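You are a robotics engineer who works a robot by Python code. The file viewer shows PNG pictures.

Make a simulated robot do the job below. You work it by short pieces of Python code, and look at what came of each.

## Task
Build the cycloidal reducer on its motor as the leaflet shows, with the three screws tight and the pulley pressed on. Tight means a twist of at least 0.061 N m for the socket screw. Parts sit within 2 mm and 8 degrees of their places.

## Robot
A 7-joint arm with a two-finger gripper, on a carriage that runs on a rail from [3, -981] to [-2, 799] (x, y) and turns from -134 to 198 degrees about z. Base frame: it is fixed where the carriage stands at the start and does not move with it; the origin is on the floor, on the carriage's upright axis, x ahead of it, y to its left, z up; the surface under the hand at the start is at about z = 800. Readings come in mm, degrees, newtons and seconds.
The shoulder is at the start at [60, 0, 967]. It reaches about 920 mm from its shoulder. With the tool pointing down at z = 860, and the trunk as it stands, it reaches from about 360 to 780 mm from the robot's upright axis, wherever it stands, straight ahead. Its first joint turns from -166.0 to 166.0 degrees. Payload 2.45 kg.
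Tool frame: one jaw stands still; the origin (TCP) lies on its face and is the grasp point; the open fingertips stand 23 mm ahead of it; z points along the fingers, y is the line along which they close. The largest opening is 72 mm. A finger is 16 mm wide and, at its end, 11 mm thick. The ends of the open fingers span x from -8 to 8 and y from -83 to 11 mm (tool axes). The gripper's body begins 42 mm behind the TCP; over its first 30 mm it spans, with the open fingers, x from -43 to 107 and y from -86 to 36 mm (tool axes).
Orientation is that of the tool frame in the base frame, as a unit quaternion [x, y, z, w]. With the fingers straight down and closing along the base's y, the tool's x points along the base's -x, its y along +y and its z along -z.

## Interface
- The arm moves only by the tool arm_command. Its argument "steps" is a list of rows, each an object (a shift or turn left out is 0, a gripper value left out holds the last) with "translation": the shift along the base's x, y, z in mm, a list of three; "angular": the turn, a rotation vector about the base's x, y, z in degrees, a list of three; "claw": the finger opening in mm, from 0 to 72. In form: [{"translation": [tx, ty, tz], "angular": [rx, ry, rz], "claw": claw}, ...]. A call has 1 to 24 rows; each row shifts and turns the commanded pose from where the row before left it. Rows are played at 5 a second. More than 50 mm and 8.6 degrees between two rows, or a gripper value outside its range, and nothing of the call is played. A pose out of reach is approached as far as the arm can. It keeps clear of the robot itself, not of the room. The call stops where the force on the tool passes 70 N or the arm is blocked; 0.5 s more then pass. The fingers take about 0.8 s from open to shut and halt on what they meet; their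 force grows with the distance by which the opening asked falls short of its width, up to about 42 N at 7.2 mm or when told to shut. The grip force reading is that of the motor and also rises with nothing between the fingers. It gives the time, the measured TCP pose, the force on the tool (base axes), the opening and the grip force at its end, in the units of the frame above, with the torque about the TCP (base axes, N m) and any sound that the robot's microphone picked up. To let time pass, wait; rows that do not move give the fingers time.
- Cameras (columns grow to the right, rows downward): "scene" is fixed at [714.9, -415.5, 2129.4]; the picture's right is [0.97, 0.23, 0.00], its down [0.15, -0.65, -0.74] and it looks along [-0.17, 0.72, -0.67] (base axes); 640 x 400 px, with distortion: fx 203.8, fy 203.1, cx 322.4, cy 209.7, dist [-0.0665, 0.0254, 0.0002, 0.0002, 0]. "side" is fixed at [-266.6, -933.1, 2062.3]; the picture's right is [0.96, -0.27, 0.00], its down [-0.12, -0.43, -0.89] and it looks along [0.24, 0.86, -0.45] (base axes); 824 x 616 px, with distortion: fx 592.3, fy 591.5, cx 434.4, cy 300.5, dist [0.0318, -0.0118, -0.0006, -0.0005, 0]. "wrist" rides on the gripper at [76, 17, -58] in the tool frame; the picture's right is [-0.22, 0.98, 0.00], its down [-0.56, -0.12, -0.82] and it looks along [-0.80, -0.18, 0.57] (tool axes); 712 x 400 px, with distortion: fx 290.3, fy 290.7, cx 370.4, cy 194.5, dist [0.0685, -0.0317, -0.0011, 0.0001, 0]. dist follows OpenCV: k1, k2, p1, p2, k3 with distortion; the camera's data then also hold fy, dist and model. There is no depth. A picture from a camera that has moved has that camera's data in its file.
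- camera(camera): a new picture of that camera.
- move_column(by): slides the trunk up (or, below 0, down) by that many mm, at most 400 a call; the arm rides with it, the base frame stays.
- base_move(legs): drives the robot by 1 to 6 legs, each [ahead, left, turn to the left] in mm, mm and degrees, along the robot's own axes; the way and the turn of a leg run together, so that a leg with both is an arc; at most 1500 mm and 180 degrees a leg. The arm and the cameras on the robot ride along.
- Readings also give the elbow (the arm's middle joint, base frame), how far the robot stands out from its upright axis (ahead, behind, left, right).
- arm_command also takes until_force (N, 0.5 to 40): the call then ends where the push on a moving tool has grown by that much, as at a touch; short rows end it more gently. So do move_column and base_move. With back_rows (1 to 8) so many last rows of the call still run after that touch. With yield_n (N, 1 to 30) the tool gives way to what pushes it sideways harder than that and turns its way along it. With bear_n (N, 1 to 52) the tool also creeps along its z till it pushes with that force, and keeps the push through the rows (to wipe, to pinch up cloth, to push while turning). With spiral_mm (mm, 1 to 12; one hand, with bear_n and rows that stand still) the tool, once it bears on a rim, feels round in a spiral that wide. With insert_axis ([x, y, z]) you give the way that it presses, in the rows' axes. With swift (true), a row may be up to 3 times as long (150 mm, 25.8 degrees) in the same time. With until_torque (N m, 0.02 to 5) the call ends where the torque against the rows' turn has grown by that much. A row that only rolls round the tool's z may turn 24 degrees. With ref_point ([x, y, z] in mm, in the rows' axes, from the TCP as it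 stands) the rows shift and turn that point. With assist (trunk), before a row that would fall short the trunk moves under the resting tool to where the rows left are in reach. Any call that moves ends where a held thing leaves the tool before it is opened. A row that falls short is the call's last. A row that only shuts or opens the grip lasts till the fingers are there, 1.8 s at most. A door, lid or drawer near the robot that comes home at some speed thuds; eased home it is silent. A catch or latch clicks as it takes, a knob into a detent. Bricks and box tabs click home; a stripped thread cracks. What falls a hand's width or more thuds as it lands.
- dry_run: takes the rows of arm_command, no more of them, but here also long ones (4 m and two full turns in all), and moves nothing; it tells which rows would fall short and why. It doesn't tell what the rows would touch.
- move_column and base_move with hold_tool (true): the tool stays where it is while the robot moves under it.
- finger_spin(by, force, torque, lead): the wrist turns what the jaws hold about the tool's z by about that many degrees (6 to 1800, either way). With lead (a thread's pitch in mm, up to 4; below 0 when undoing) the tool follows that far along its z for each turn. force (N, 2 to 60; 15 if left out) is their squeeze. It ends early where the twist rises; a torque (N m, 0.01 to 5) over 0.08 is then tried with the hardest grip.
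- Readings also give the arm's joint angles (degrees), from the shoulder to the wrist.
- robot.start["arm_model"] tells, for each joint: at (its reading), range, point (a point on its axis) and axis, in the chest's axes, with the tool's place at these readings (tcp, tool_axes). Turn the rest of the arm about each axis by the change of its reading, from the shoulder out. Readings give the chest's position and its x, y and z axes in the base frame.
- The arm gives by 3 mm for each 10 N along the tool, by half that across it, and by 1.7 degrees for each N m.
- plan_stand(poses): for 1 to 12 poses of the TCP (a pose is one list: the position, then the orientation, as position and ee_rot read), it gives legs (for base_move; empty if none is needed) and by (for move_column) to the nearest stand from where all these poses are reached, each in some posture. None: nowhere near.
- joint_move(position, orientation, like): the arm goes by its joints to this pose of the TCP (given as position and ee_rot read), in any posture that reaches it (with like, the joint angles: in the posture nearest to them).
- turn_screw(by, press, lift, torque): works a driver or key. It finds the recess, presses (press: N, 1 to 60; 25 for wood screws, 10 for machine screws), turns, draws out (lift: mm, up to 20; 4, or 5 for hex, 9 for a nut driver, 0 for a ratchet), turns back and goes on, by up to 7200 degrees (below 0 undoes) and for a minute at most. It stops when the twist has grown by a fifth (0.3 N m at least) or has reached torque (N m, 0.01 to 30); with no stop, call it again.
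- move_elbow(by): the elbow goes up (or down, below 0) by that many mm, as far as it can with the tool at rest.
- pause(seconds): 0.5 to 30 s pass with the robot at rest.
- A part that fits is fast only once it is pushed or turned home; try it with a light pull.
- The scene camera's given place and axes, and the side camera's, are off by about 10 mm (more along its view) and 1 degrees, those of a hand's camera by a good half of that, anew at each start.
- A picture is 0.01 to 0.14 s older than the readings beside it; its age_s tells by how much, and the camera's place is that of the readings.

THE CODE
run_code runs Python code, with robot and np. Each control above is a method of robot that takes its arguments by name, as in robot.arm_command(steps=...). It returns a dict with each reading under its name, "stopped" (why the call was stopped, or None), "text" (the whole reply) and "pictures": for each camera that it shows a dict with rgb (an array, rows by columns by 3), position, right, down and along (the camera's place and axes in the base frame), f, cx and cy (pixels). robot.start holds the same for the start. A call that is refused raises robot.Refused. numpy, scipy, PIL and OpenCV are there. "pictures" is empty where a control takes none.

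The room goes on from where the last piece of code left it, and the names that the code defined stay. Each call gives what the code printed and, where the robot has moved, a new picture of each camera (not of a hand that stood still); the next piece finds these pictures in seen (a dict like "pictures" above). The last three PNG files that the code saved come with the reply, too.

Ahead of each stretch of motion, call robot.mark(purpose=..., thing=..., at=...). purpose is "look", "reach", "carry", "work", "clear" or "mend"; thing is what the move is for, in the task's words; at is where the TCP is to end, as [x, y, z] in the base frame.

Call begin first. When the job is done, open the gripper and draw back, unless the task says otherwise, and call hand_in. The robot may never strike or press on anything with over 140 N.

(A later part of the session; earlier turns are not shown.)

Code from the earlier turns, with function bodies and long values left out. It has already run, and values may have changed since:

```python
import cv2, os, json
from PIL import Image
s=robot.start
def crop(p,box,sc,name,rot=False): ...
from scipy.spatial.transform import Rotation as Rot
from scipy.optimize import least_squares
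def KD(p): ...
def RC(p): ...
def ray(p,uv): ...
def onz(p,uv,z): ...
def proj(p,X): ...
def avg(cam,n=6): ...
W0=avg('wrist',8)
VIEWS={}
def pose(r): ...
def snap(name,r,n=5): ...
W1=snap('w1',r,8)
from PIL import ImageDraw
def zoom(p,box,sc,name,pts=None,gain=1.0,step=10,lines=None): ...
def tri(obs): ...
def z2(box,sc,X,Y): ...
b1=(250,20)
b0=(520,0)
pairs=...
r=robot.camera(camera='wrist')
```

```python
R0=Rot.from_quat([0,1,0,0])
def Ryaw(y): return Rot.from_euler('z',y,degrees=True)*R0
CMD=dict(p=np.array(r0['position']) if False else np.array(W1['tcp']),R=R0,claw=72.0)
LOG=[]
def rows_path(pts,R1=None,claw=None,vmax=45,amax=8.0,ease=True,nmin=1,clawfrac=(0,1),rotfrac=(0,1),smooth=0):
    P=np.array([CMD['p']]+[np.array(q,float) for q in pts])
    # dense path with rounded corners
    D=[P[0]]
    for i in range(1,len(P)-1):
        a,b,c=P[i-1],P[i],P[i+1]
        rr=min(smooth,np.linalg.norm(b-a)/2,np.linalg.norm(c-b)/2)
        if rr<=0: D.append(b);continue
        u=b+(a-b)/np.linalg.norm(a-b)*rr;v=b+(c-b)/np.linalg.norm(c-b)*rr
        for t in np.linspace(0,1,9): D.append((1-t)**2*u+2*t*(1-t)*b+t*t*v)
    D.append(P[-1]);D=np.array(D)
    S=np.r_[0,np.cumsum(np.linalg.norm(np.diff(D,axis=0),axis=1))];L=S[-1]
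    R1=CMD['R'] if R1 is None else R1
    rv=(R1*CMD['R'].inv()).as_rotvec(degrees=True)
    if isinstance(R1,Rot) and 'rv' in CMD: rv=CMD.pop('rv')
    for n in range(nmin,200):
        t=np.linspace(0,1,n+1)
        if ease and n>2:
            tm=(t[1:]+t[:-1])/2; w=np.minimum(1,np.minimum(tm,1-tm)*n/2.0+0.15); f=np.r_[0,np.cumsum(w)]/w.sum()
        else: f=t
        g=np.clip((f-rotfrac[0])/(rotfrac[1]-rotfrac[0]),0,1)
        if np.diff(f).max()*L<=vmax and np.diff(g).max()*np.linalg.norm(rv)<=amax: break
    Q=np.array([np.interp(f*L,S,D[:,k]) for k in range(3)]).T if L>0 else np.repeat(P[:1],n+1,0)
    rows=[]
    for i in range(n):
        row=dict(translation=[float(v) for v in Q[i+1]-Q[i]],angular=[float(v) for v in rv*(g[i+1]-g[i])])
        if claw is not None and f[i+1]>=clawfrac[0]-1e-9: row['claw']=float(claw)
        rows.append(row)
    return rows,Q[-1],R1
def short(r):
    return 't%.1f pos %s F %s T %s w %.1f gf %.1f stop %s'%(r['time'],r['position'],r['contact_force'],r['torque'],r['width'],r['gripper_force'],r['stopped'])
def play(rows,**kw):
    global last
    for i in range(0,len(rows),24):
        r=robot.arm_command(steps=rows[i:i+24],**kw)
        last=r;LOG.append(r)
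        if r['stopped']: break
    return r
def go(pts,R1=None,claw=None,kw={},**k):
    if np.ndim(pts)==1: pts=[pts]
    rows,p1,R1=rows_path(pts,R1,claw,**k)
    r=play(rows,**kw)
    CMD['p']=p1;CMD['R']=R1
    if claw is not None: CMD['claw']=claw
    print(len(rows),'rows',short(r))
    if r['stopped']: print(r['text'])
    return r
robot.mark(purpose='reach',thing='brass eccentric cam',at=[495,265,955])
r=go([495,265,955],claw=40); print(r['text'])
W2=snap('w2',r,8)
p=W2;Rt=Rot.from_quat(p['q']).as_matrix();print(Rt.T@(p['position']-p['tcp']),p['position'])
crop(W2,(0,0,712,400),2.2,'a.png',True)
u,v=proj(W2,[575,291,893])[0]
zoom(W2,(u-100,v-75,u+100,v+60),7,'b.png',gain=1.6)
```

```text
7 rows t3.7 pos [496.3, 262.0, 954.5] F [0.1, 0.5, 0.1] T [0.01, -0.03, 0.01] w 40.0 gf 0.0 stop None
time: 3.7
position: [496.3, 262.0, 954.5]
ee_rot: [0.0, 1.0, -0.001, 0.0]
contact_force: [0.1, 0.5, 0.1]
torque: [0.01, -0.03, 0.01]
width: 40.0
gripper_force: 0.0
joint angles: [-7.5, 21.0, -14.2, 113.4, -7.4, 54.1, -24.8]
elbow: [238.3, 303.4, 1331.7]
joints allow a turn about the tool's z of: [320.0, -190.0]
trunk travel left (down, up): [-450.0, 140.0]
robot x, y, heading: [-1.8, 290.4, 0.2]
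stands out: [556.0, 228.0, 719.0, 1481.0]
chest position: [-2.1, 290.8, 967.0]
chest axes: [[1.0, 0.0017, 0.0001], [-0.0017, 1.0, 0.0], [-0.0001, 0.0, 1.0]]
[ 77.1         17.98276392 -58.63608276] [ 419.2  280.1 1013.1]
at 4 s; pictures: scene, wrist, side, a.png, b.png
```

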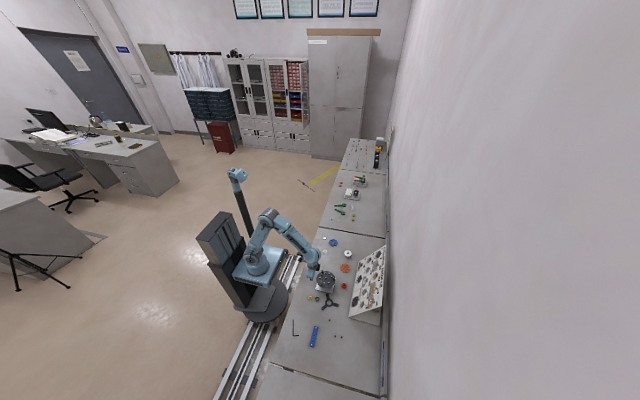

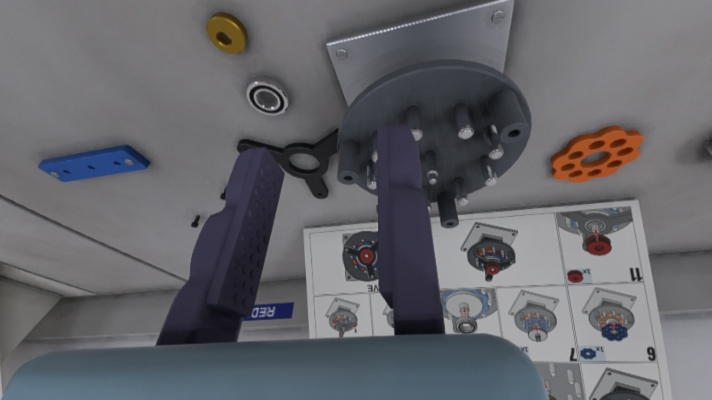

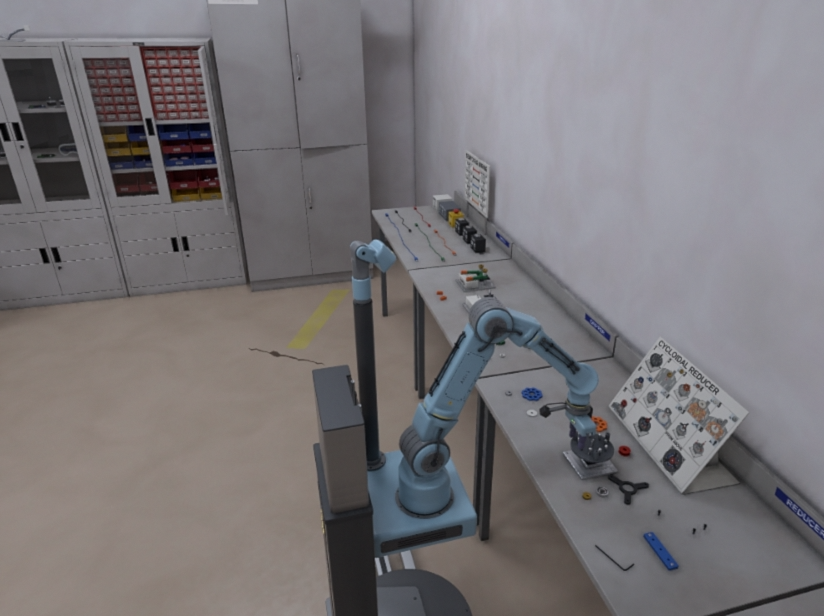

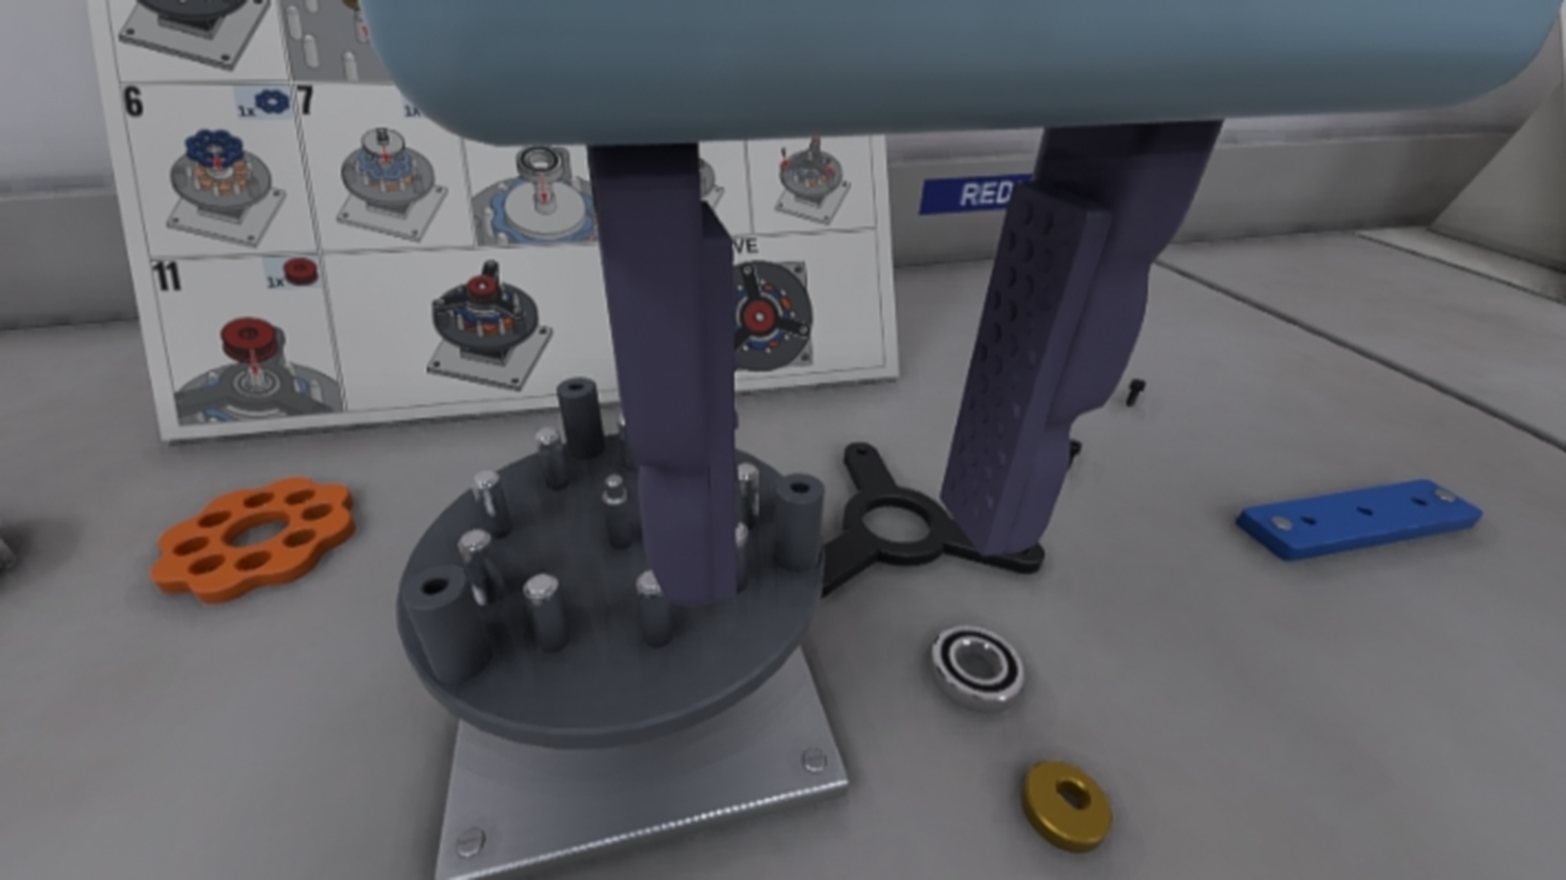

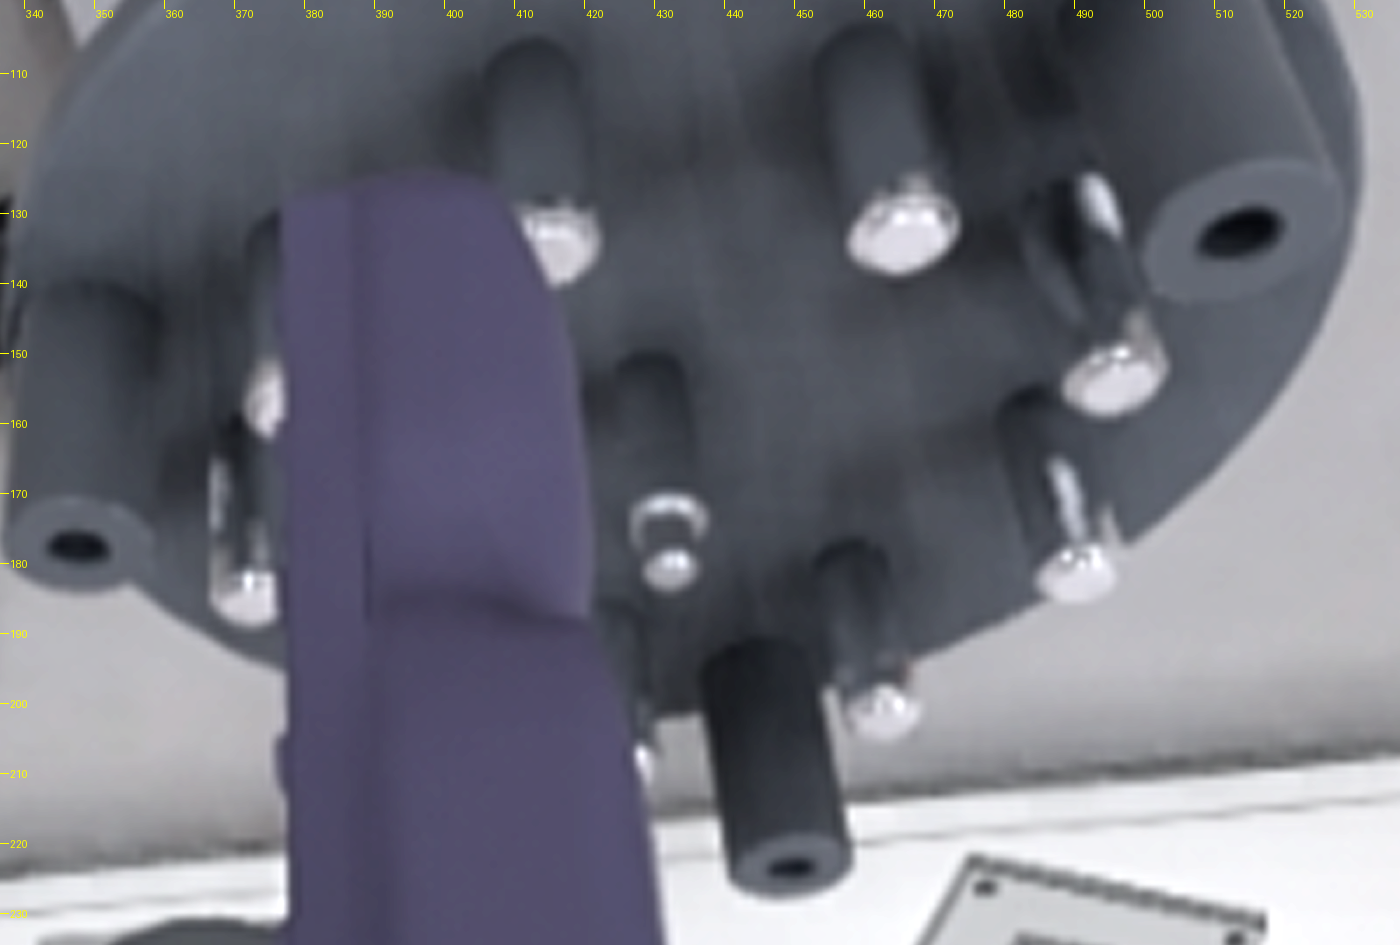

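```python
def rect(p,c,z,half,sc,name=None,gain=1.5,grid=5,lines=None):
    # top-down view: picture right = -y, picture up = +x
    n=int(2*half*sc);g=(np.arange(n)+0.5)/sc-half
    X=c[0]-g[:,None]+0*g[None,:];Y=c[1]-g[None,:]+0*g[:,None]
    uv=proj(p,np.c_[X.ravel(),Y.ravel(),np.full(n*n,z)]).reshape(n,n,2).astype(np.float32)
    b=cv2.remap(p['rgb'],uv[...,0],uv[...,1],cv2.INTER_CUBIC)
    im=Image.fromarray(np.clip(b*float(gain),0,255).astype(np.uint8));d=ImageDraw.Draw(im)
    T=lambda x,y:((c[1]-y+half)*sc-0.5,(c[0]-x+half)*sc-0.5)
    if grid:
        for x in np.arange(np.ceil((c[0]-half)/grid)*grid,c[0]+half,grid):
            Y_=T(x,0)[1];d.line([0,Y_,8,Y_],fill=(255,255,0));d.text((10,Y_-5),'%d'%x,fill=(255,255,0))
        for y in np.arange(np.ceil((c[1]-half)/grid)*grid,c[1]+half,grid):
            X_=T(0,y)[0];d.line([X_,0,X_,8],fill=(255,255,0));d.text((X_+2,8),'%d'%y,fill=(255,255,0))
    if lines is not None:
        for i,L in enumerate(lines): d.line([T(q[0],q[1]) for q in L],fill=[(0,255,0),(255,0,0),(0,255,255),(255,0,255)][i%4])
    if name: im.save(name)
    return im
def cat(ims,name,cols=None):
    cols=cols or len(ims);w=max(i.width for i in ims);h=max(i.height for i in ims)
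    o=Image.new('RGB',(w*cols,h*((len(ims)+cols-1)//cols)))
    for k,i in enumerate(ims): o.paste(i,((k%cols)*w,(k//cols)*h))
    o.save(name)
print(tri([(W1,z2(b1,8,125,255)),(W2,(224,39))]))
cat([rect(W1,(500,166),810,20,15),rect(W2,(500,166),810,20,15)],'a.png')
cat([rect(W,(575,291),893,12,20) for W in (W0,W1,W2)],'b.png')
zoom(W2,(195,5,300,125),9,'c.png',gain=1.6)
```

```text
(array([486.96283218, 180.5571523 , 845.34010613]), [array([-0. , -0.1]), array([-0. ,  0.2])])
at 4 s; pictures: a.png, b.png, c.png
```

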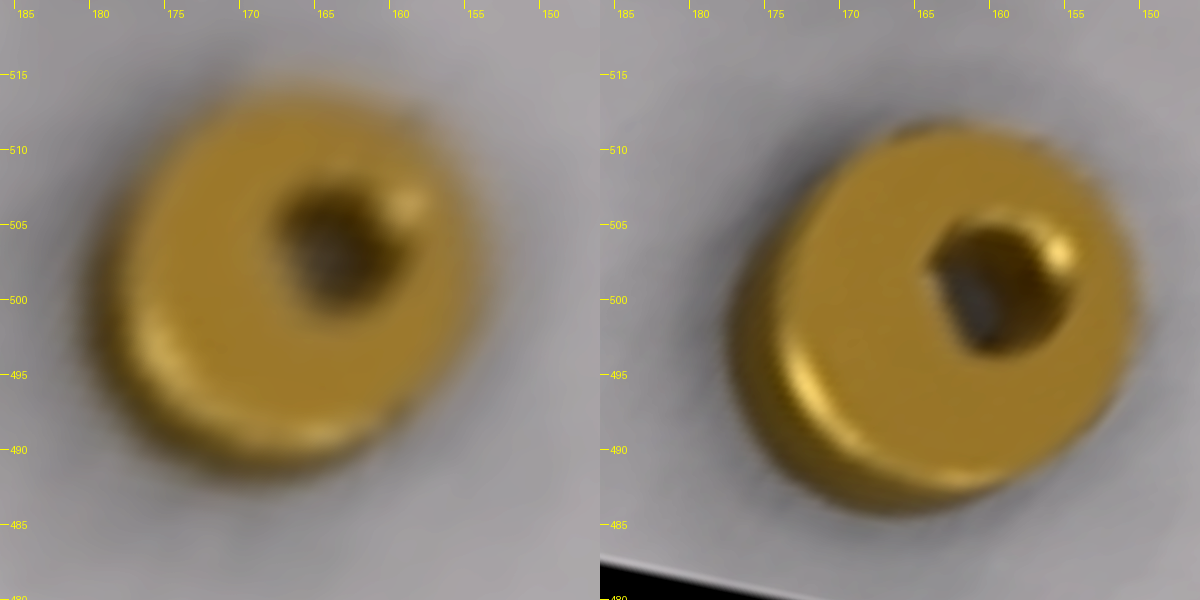

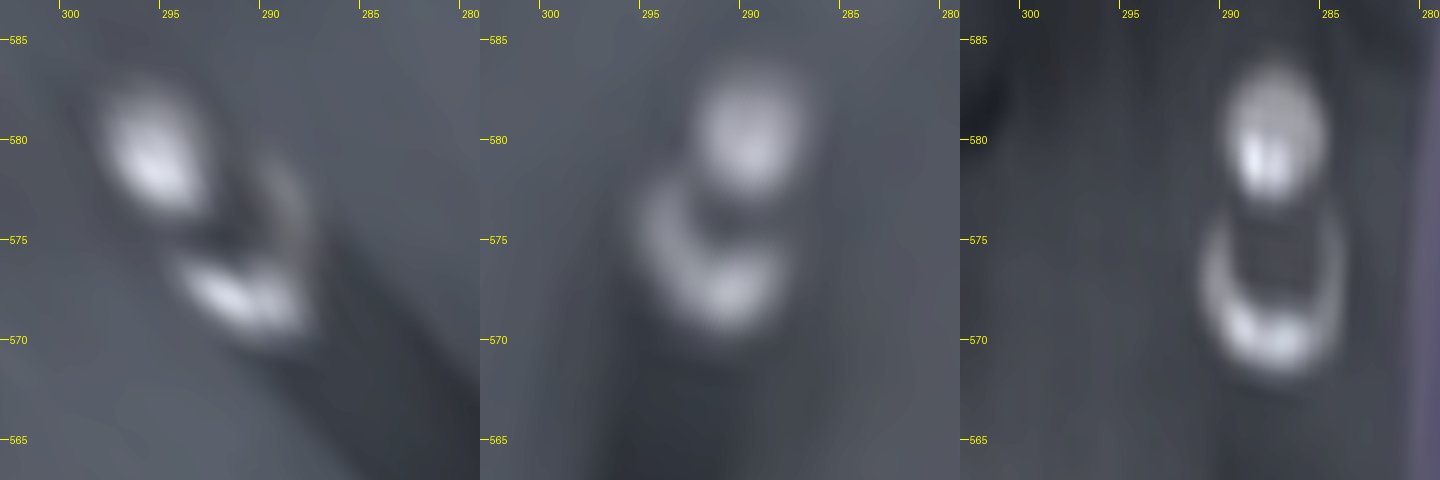

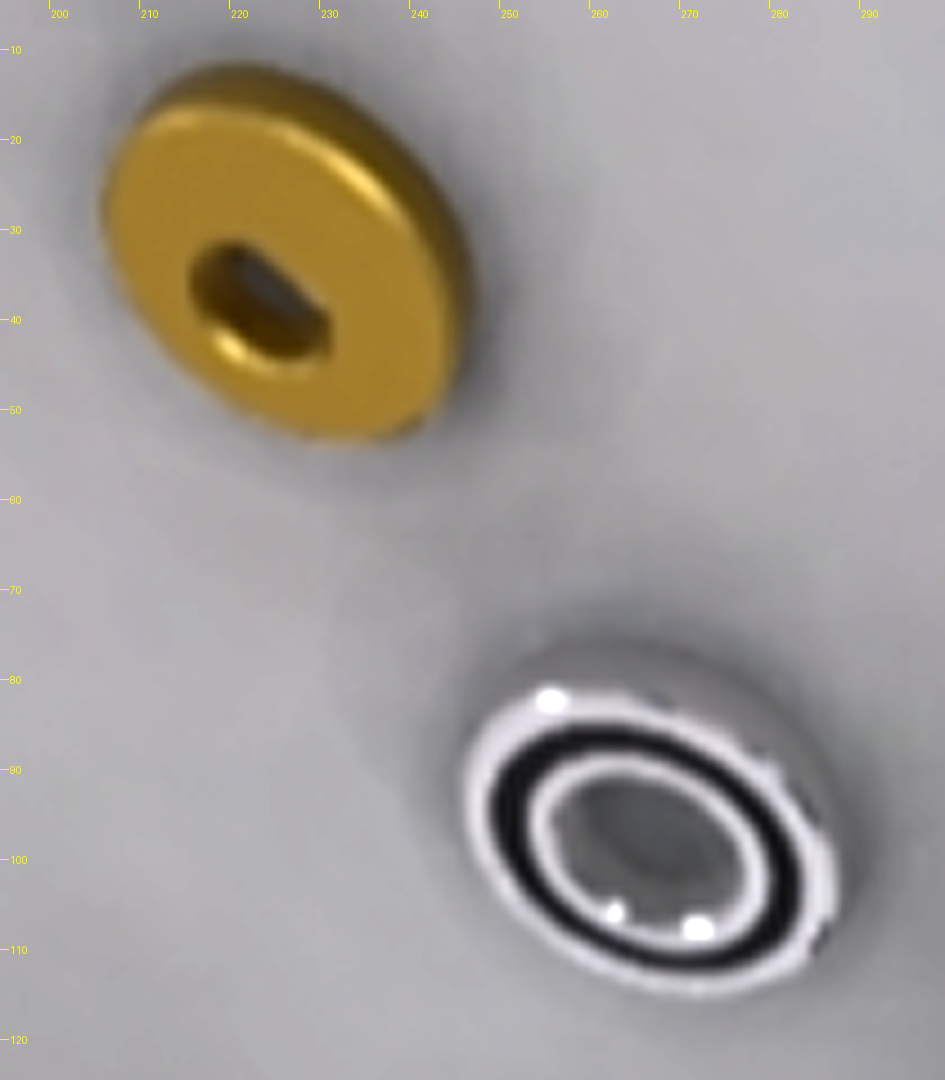

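```python
def tool2w(R,v): return R.apply(v)
W0['cmd']=None;W1['cmd']=(np.array(W1['tcp']),R0);W2['cmd']=(CMD['p'].copy(),R0)
_snap=snap
def snap(name,r=None,n=6):
    p=_snap(name,r or last,n);p['cmd']=(CMD['p'].copy(),CMD['R']);return p
R1=Ryaw(28)
tgt=np.array([500,161,862.])+R1.apply([0,15,0])
robot.mark(purpose='reach',thing='brass eccentric cam',at=[float(tgt[0]),float(tgt[1]),827])
r=go([[490,190,925],tgt],R1,claw=34,smooth=30)
W3=snap('w3')
print(tgt,W3['position'],Rot.from_quat(W3['q']).inv().apply(W3['position']-W3['tcp']))
crop(W3,(0,0,712,400),2.2,'a.png',True)
rect(W3,(500,162),810,22,20,'b.png');
```

```text
5 rows t5.2 pos [494.5, 170.7, 861.4] F [0.3, 0.1, 0.5] T [-0.01, 0.01, 0.01] w 34.1 gf 0.0 stop None
[492.95792656 174.24421389 862.        ] [419.1 151.4 920.6] [ 75.73007284  18.47242556 -59.04248946]
at 5 s; pictures: scene, wrist, side, a.png, b.png
```

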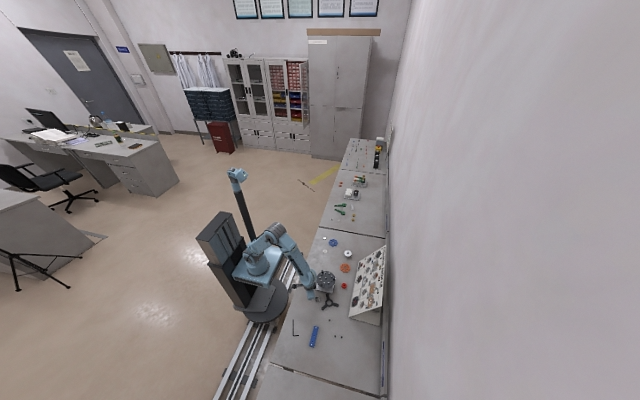

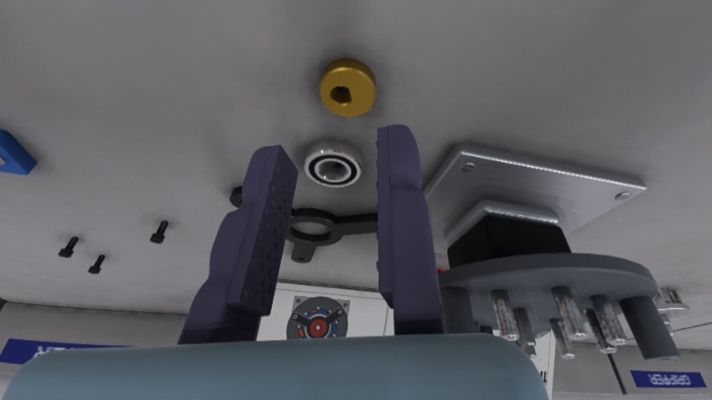

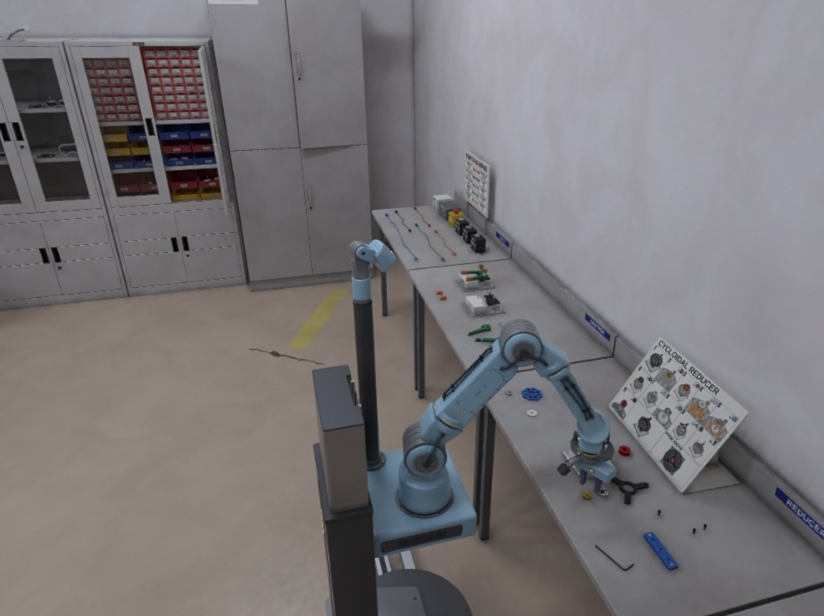

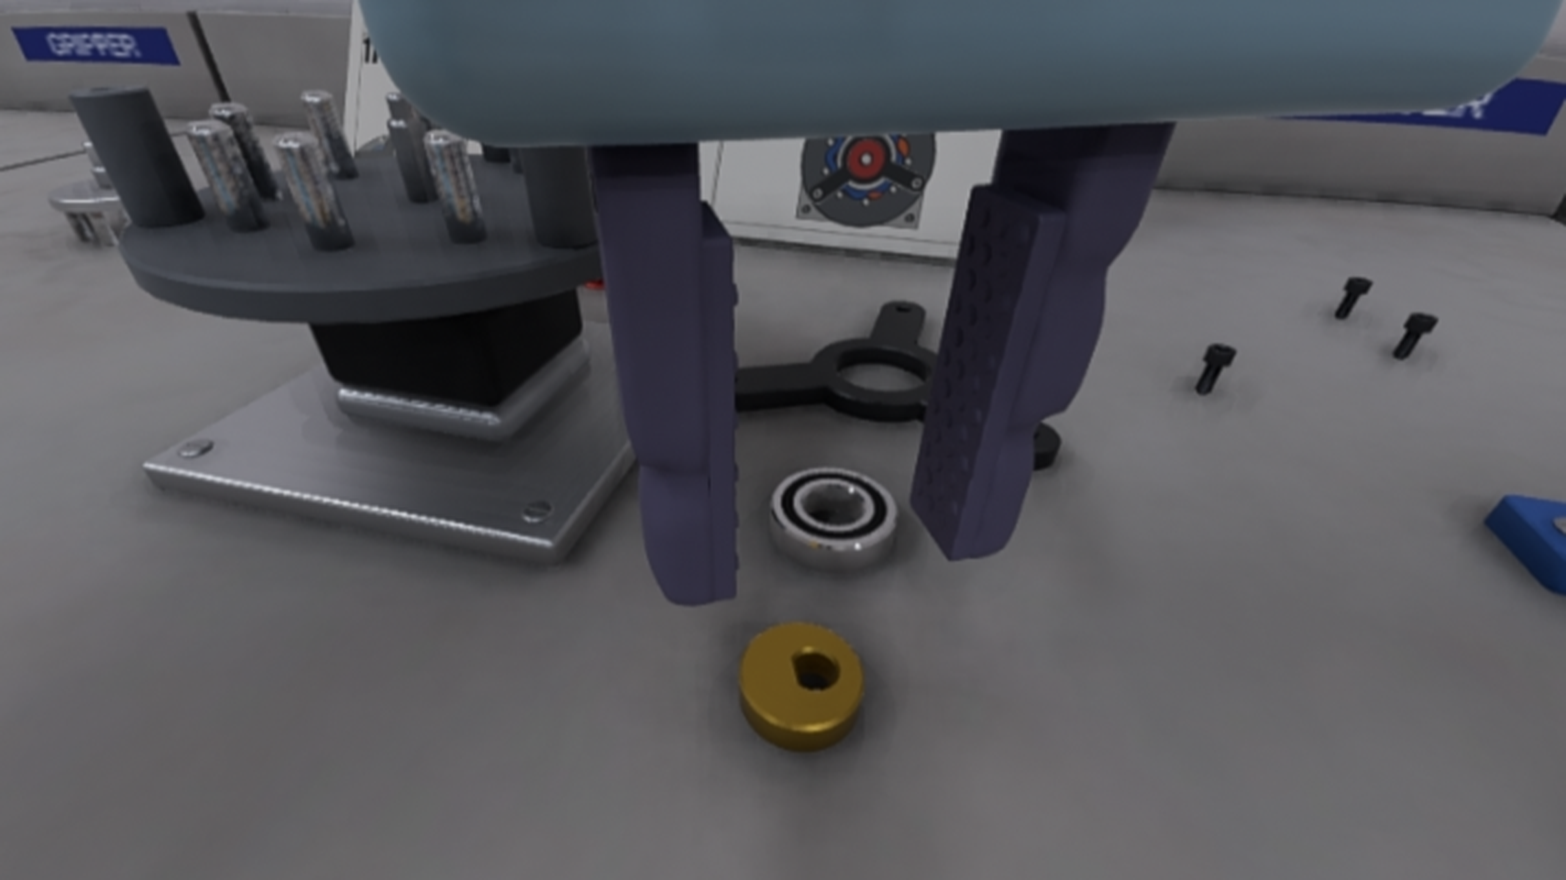

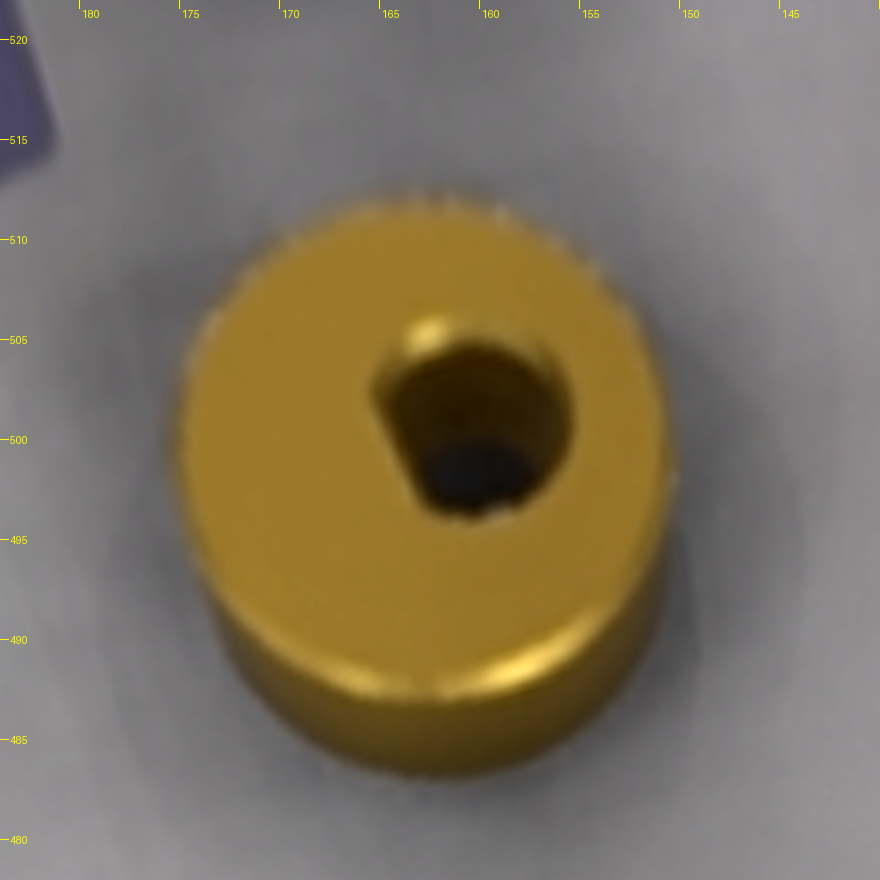

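```python
off=np.array([1.2,-3.0,-0.6])
CMD['p']=CMD['p']+off
for k in ('w1','w2','w3'): VIEWS[k]['cmd']=(VIEWS[k]['cmd'][0]+off,VIEWS[k]['cmd'][1])
PTS=dict(postA=(538.3,332.1,902),postB=(556.8,238.9,902),postC=(629,302,902),bear=(550,169,812),br1=(601,119.5,811),br2=(688,170,811),br3=(604,222,811))
def approx(p,uv,z): return onz(p,uv,z)
PTS['bs1']=onz(W3,(467.5,166),812);PTS['bs2']=onz(W3,(623,196),812)
PTS['br2']=onz(W2,(320,194),811)
PTS['postC']=onz(W2,(449.3,223.5),902)
PTS['bl1']=onz(W2,(117,163),812);PTS['bl2']=onz(W2,(91,167.5),812);PTS['bl3']=onz(W2,(67,172),812)
PTS['lf']=tri([(W2,(367,256.5)),(W3,(318.5,328))])[0]
PTS['cam']=np.array([499.5,163,810])
print(PTS)
def sheet(names,views,name,h=12,sc=6,P=None,obs=None):
    P=P or PTS;ims=[]
    for k in views:
        p=VIEWS[k]
        for n in names:
            u,v=proj(p,P[n])[0]
            if not(0<u<712 and 0<v<400): ims.append(Image.new('RGB',(2*h*sc,2*h*sc)));continue
            u0,v0=int(round(u)),int(round(v))
            pts=[(u,v)] if obs is None or (k,n) not in obs else [obs[(k,n)]]
            im=zoom(p,(u0-h,v0-h,u0+h,v0+h),sc,None,pts=pts,gain=1.8,step=5000)
            ImageDraw.Draw(im).text((2,2),'%s %s %d,%d'%(k,n,u0,v0),fill=(0,255,0));ims.append(im)
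    cat(ims,name,len(names))
sheet(['postA','postB','postC','bear','br1','br2'],['w0','w1','w2','w3'],'a.png',h=14,sc=8)
sheet(['bs1','bs2','bl1','bl2','bl3','lf'],['w0','w1','w2','w3'],'b.png',h=14,sc=8)
```

```text
{'postA': (538.3, 332.1, 902), 'postB': (556.8, 238.9, 902), 'postC': array([625.50752794, 296.96042437, 902.        ]), 'bear': (550, 169, 812), 'br1': (601, 119.5, 811), 'br2': array([687.14111052, 158.35906581, 811.        ]), 'br3': (604, 222, 811), 'bs1': array([526.24138804, 238.10814175, 812.        ]), 'bs2': array([526.35039889, 346.96681818, 812.        ]), 'bl1': array([590.24188002, -22.3383217 , 812.        ]), 'bl2': array([590.60905418, -54.54072717, 812.        ]), 'bl3': array([591.31529643, -86.16002208, 812.        ]), 'lf': array([791.96478406, 192.70555468, 851.02386125]), 'cam': array([499.5, 163. , 810. ])}
at 5 s; pictures: a.png, b.png
```

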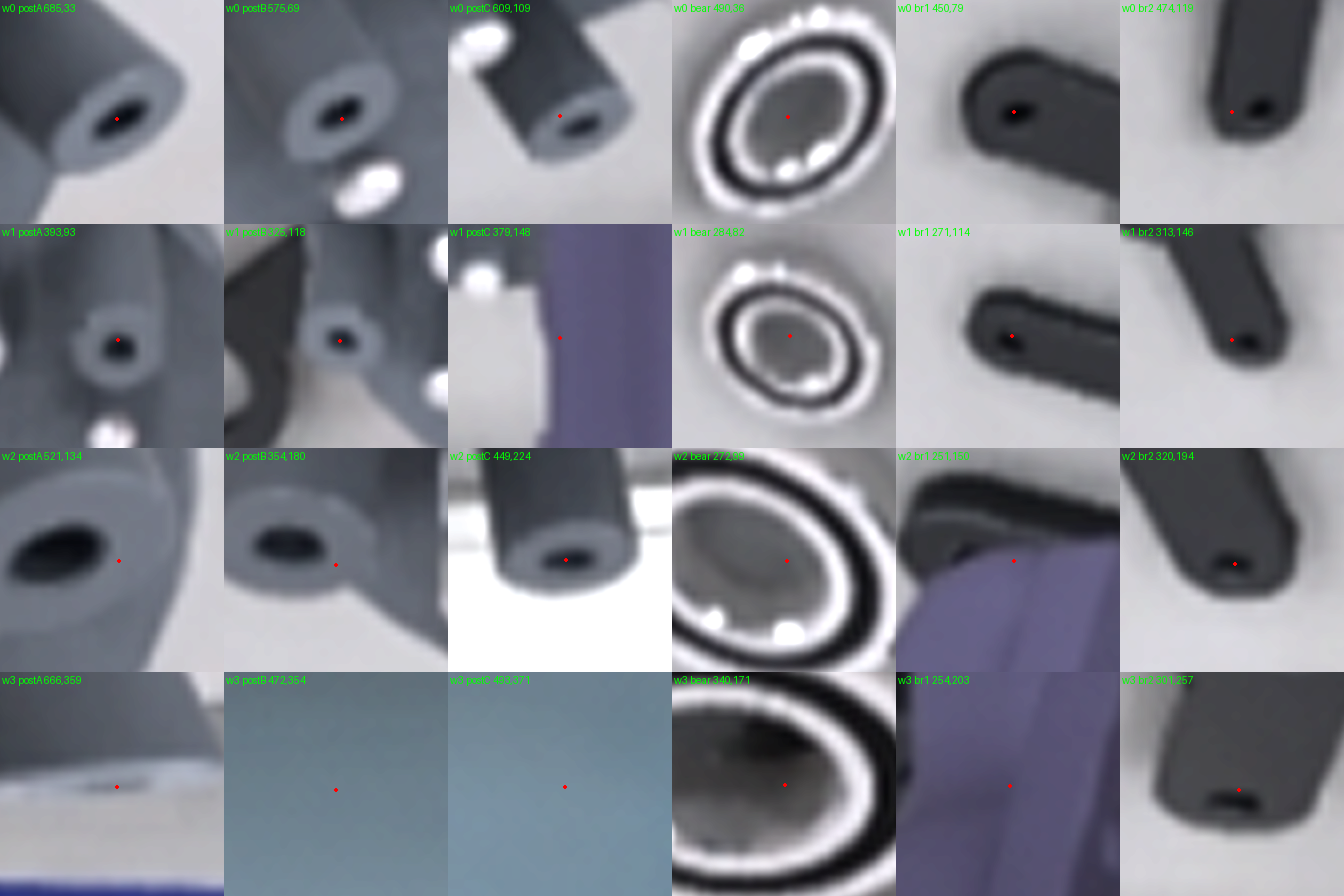

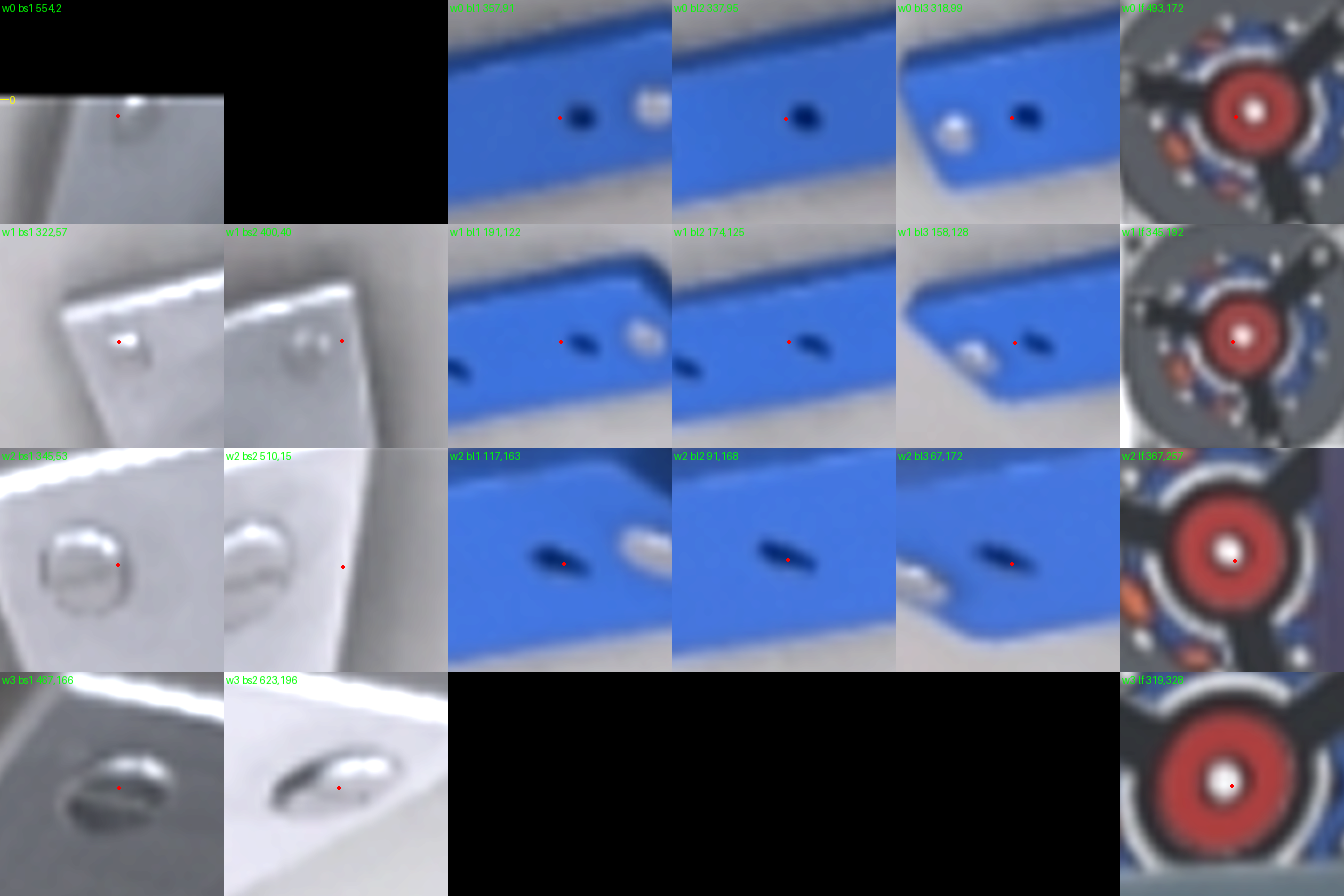

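```python
from scipy import ndimage as ndi
OBS={}
def gray(p): 
    if 'g' not in p: p['g']=p['rgb'].astype(float).mean(2)
    return p['g']
def blob(p,uv,rad,dark=True):
    g=gray(p);u,v=uv
    for it in range(3):
        u0,v0=int(round(u)),int(round(v));h=int(rad)+1
        a=g[v0-h:v0+h+1,u0-h:u0+h+1];a=a if dark else -a
        yy,xx=np.mgrid[v0-h:v0+h+1,u0-h:u0+h+1]
        m=(xx-u)**2+(yy-v)**2<=rad**2
        bg=np.percentile(a[m],60);lo=a[m].min()
        w=np.clip(bg-0.25*(bg-lo)-a,0,0.55*(bg-lo))*m
        lab,n=ndi.label(w>0);k=lab[h,h] or lab.ravel()[np.argmax(w)];w=w*(lab==k)
        u,v=(w*xx).sum()/w.sum(),(w*yy).sum()/w.sum()
    return np.array([u,v])
def tile(k,n,X,Y,rad=None,dark=True,h=14,sc=8):
    p=VIEWS[k];u,v=proj(p,PTS[n])[0];X%=2*h*sc;Y%=2*h*sc
    uv=np.array([int(round(u))-h+(X+.5)/sc-.5,int(round(v))-h+(Y+.5)/sc-.5])
    if rad:
        b=blob(p,uv,rad,dark)
        if np.linalg.norm(b-uv)>0.6: print('big',k,n,b-uv)
        uv=b
    OBS[(k,n)]=uv
for a in [('w0','postA',121,117,5),('w0','postB',339,113,4.5),('w0','postC',581,126,3.5),('w0','bear',795,116),('w0','br1',1017,113,3.5),('w0','br2',1260,107,3),
 ('w1','postA',118,348,3.5),('w1','postB',342,340,3.5),('w1','bear',786,346),('w1','br1',1010,341,3),('w1','br2',1246,342,3),
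 ('w2','postA',59,553,8),('w2','postB',289,545,6),('w2','postC',568,559,4.5),('w2','br2',1230,564,3.5),('w3','br2',1234,802),
 ('w0','bl1',581,118,4),('w0','bl2',805,118,4),('w0','bl3',1027,117,4),('w0','lf',1254,110,2.5,False),
 ('w1','bl1',584,344,4),('w1','bl2',813,346,4),('w1','bl3',1038,345,4),('w1','lf',1242,335,2.5,False),
 ('w2','bl1',560,561,5),('w2','bl2',787,556,5),('w2','bl3',1005,558,5),('w2','lf',1227,551,3,False),('w3','lf',1224,781,3.5,False),
 ('w2','bs1',87,575),('w3','bs1',116,800)]: tile(*a)
# ring of the bearing by edge fit
def circ(c,r,z,n=72,a0=0,a1=360):
    t=np.radians(np.linspace(a0,a1,n,endpoint=(a1-a0)<360));return np.c_[c[0]+r*np.cos(t),c[1]+r*np.sin(t),np.full(n,z)]
def edges(p,C3,sign,rng=3,chan=None,minm=3,closed=True):
    # sign>0: value rises outward (curve counterclockwise from above); 0: either
    g=gray(p) if chan is None else chan
    uv=proj(p,C3);t=np.gradient(C3,axis=0);nr=np.c_[t[:,1],-t[:,0],0*t[:,0]];nr/=np.linalg.norm(nr,axis=1)[:,None]
    tt=proj(p,C3+t/np.linalg.norm(t,axis=1)[:,None]*0.05)-uv;tt/=np.linalg.norm(tt,axis=1)[:,None]
    n2=np.c_[tt[:,1],-tt[:,0]];o=proj(p,C3+nr*0.05)-uv;n2*=np.sign((n2*o).sum(1))[:,None]
    ss=np.arange(-rng-1,rng+1.01,0.1);out=[];idx=[]
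    for i in range(len(uv)):
        q=uv[i]+ss[:,None]*n2[i]
        if q.min()<1 or q[:,0].max()>710 or q[:,1].max()>398: continue
        pr=np.mean([ndi.map_coordinates(g,[q[:,1]+k*tt[i,1],q[:,0]+k*tt[i,0]],order=1) for k in(-0.7,0,0.7)],0)
        d=ndi.gaussian_filter1d(pr,5,order=1)*10
        d=np.abs(d) if sign==0 else d*sign
        dd=d[10:-10];j=np.argmax(dd)
        if j in(0,len(dd)-1) or dd[j]<minm: continue
        j+=10;w=np.clip(d[j-8:j+9]-0.6*d[j],0,None);s_=(w*ss[j-8:j+9]).sum()/w.sum()
        out.append(uv[i]+s_*n2[i]);idx.append(i)
    return np.array(out).reshape(-1,2),np.array(idx,int)
def fitcirc(p,uv,z,r=None):
    X=onz(p,uv,z)[:,:2];c=X.mean(0)
    f=lambda a:np.linalg.norm(X-a[:2],axis=1)-(a[2] if r is None else r)
    o=least_squares(f,[c[0],c[1],np.linalg.norm(X-c,axis=1).mean()],loss='soft_l1',f_scale=0.1)
    return o.x,np.median(np.abs(o.fun))
for k,uv in dict(w0=OBS[('w0','bear')],w1=OBS[('w1','bear')],w2=(266.5,98.5),w3=(333,168)).items():
    p=VIEWS[k];c=onz(p,uv,812);cs=[]
    for r_,sg in((11.5,1),(9.3,-1)):
        for it in range(3):
            e,_=edges(p,circ(c,r_,812),sg,2);a,m=fitcirc(p,e,812);c=a[:2];r_=a[2]
        cs.append(a);print(k,a.round(2),round(m,3),len(e))
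    c=np.mean(cs,0);OBS[(k,'bear')]=proj(p,[c[0],c[1],812])[0]
# SIFT on the surroundings
sift=cv2.SIFT_create(contrastThreshold=0.02)
def feats(p):
    if 'kp' not in p:
        g=cv2.cvtColor(p['rgb'],cv2.COLOR_RGB2GRAY);kp,de=sift.detectAndCompute(cv2.resize(g,None,fx=2,fy=2,interpolation=cv2.INTER_CUBIC),None)
        p['kp']=np.array([k.pt for k in kp])/2-0.375;p['de']=de
    return p['kp'],p['de']
SM=[]
def match(ka,kb):
    A,B=VIEWS[ka],VIEWS[kb];pa,da=feats(A);pb,db=feats(B);o=[]
    for m,n in cv2.BFMatcher().knnMatch(da,db,k=2):
        if m.distance<0.7*n.distance:
            a,b=pa[m.queryIdx],pb[m.trainIdx]
            if np.linalg.norm(a-b)<3: continue
            X,e=tri([(A,a),(B,b)])
            if np.abs(e).max()<4 and 300<X[0]<1100 and 780<X[2]<1150: o.append((ka,kb,a,b,X))
    print(ka,kb,len(o));return o
for a,b in(('w0','w1'),('w1','w2'),('w0','w2'),('w2','w3'),('w1','w3'),('w0','w3')): SM+=match(a,b)
```

```text
w0 [550.69 170.39  13.38] 0.084 72
w0 [550.63 170.36  10.44] 0.056 72
w1 [552.2  167.8   13.27] 0.102 72
w1 [552.07 168.    10.18] 0.058 72
w2 [549.91 164.34  13.33] 0.051 72
w2 [549.95 164.38  10.44] 0.076 72
w3 [547.93 165.15  10.98] 0.307 47
w3 [550.99 164.98  10.7 ] 0.078 72
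w0 w1 312
w1 w2 88
w0 w2 120
w2 w3 19
w1 w3 15
w0 w3 14
at 5 s; pictures: none, as the robot has not moved
```

```python
p=W3;c=[550.5,165];cs=[]
for r_,sg in((13.3,1),(10.45,-1)):
    for it in range(3):
        e,_=edges(p,circ(c,r_,812),sg,2);a,m=fitcirc(p,e,812);c=a[:2];r_=a[2]
    cs.append(a);print(a.round(2),round(m,3),len(e))
c=np.mean(cs,0);OBS[('w3','bear')]=proj(p,[c[0],c[1],812])[0]
# cam's top outline (far half + sides) by colour
def yel(p): a=p['rgb'].astype(float);return a[...,0]-a[...,2]
Rn=Rot.from_matrix(np.mean([RC(p)@Rot.from_quat(p['q']).as_matrix() for p in VIEWS.values()],0))  # tool->cam
tn=np.array([75.7,18.0,-58.8])
HE=dict(R=Rn,t=tn.copy())
def setcam(p,tp,TR,he=None):
    he=he or HE;M=(he['R']*TR.inv()).as_matrix()
    p['right'],p['down'],p['along']=M;p['position']=tp+TR.apply(he['t']);p['tp']=tp;p['TR']=TR
for p in VIEWS.values(): p.setdefault('given',(p['position'].copy(),RC(p).copy()))
def BA(views,names,SMs,verbose=True):
    nv=len(views);ob=[(k,n,uv) for (k,n),uv in OBS.items() if k in views and n in names]
    SMs=[m for m in SMs if m[0] in views and m[1] in views]
    groups={}
    for m in SMs: groups.setdefault((m[0],m[1]),[]).append(m)
    G=[]
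    for (a,b),ms in groups.items():
        K,D=KD(VIEWS[a]);un=lambda q:np.c_[cv2.undistortPointsIter(np.array(q).reshape(-1,1,2),K,D,None,None,(3,50,1e-9)).reshape(-1,2),np.ones(len(q))]
        G.append((a,b,un([m[2] for m in ms]),un([m[3] for m in ms])))
    def unpack(x):
        he=dict(R=Rot.from_rotvec(x[:3],degrees=True)*Rn,t=tn+x[3:6]);V={}
        for i,k in enumerate(views):
            p=VIEWS[k];d=x[6+6*i:12+6*i];tp,TR=p['cmd'] or (p['tcp'],R0)
            q={a:p[a] for a in('f','fy','cx','cy','dist')};setcam(q,tp+d[:3],Rot.from_rotvec(d[3:],degrees=True)*TR,he);V[k]=q
        P={n:x[6+6*nv+3*i:9+6*nv+3*i] for i,n in enumerate(names)}
        return he,V,P
    def f(x):
        he,V,P=unpack(x);R=[x[:3]/0.6,x[3:6]/4]
        for i,k in enumerate(views):
            d=x[6+6*i:12+6*i];R+=[d[:3]/(VIEWS[k].get('sig',0.4) if VIEWS[k]['cmd'] else 1.5),d[3:]/0.1]
        for k,n,uv in ob: R.append((proj(V[k],P[n])[0]-uv)/0.2)
        for a,b,na,nb in G:
            da=na@RC(V[a]);db=nb@RC(V[b]);t=V[b]['position']-V[a]['position']
            la=np.cross(t,db);lb=np.cross(t,da);e=(da*la).sum(1)
            la=la@RC(V[a]).T;lb=lb@RC(V[b]).T
            e=e/np.sqrt((la[:,:2]**2).sum(1)+(lb[:,:2]**2).sum(1))*290/0.4
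            R.append(np.sign(e)*np.sqrt(2*np.log1p(e*e/2)))
        return np.concatenate(R)
    x0=np.r_[np.zeros(6+6*nv),np.concatenate([np.array(PTS[n],float) for n in names])]
    o=least_squares(f,x0,x_scale='jac');x=o.x;he,V,P=unpack(x)
    sd=np.sqrt(np.diag(np.linalg.inv(o.jac.T@o.jac)))
    if verbose:
        print('rot',x[:3].round(2),sd[:3].round(2),'t',he['t'].round(2),sd[3:6].round(2))
        for i,k in enumerate(views): print(k,x[6+6*i:12+6*i].round(2),' '.join('%s(%.1f,%.1f)'%(n,*(proj(V[k],P[n])[0]-uv)) for kk,n,uv in ob if kk==k))
        for n in names: print(n,P[n].round(2))
    HE.update(he);PTS.update(P)
    for k in views: VIEWS[k].update({a:V[k][a] for a in('position','right','down','along','tp','TR')})
    return o
NAMES=['postA','postB','postC','bear','br1','br2','bl1','bl2','bl3','lf','bs1']
o=BA(['w0','w1','w2','w3'],NAMES,SM)
def toolcam(p):
    q=dict(p);setcam(q,np.zeros(3),Rot.identity());return q
T=toolcam(W3)
def box(x0,x1,y0,y1,z0,z1): return [proj(T,[[x1,y0,z0],[x1,y0,z1],[x1,y1,z1],[x1,y1,z0]]),proj(T,[[x1,y0,z1],[x0,y0,z1],[x0,y0,z0]]),proj(T,[[x1,y1,z1],[x0,y1,z1],[x0,y1,z0]])]
zoom(W3,(220,100,450,260),6,'a.png',gain=1.8,lines=box(-8,8,0,11,0,23)+box(-8,8,-45,-34,0,23));
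```

```text
[550.91 164.97  13.75] 0.076 72
[550.99 164.98  10.7 ] 0.078 72
rot [-0.06  0.42 -0.08] [0.15 0.17 0.24] t [ 73.76  13.56 -58.78] [1.58 1.63 4.  ]
w0 [ 1.44  0.04 -1.82  0.09 -0.08 -0.14] postA(0.0,0.1) postB(0.0,0.1) postC(0.1,0.1) bear(0.1,-0.0) br1(0.0,0.0) br2(-0.2,0.1) bl1(-0.0,-0.0) bl2(-0.0,0.1) bl3(-0.0,0.0) lf(-0.1,-0.1)
w1 [ 0.02  0.21  0.16 -0.02  0.04  0.01] postA(0.0,-0.2) postB(0.0,-0.0) bear(0.0,0.0) br1(-0.0,-0.0) br2(-0.2,-0.2) bl1(0.1,0.0) bl2(0.1,-0.1) bl3(0.1,0.0) lf(0.1,0.0)
w2 [-0.2  -0.27 -0.04 -0.02  0.03  0.02] postA(-0.0,0.0) postB(-0.0,-0.0) postC(-0.0,-0.1) br2(0.1,0.2) bl1(-0.0,0.0) bl2(-0.0,0.0) bl3(-0.0,-0.0) lf(0.0,0.0) bs1(-0.0,0.0) bear(0.0,-0.0)
w3 [ 0.08  0.06  0.01 -0.05 -0.    0.11] br2(0.2,-0.1) lf(0.0,0.1) bs1(0.0,-0.0) bear(-0.1,0.0)
postA [541.11 322.76 900.79]
postB [557.88 229.42 900.5 ]
postC [630.22 290.81 900.78]
bear [549.1  160.61 816.28]
br1 [598.87 110.91 814.67]
br2 [683.61 153.21 814.97]
bl1 [587.77 -24.74 815.24]
bl2 [588.27 -56.83 814.77]
bl3 [588.24 -88.44 814.77]
lf [787.63 185.18 851.61]
bs1 [526.05 230.41 817.37]
at 5 s; pictures: a.png
```

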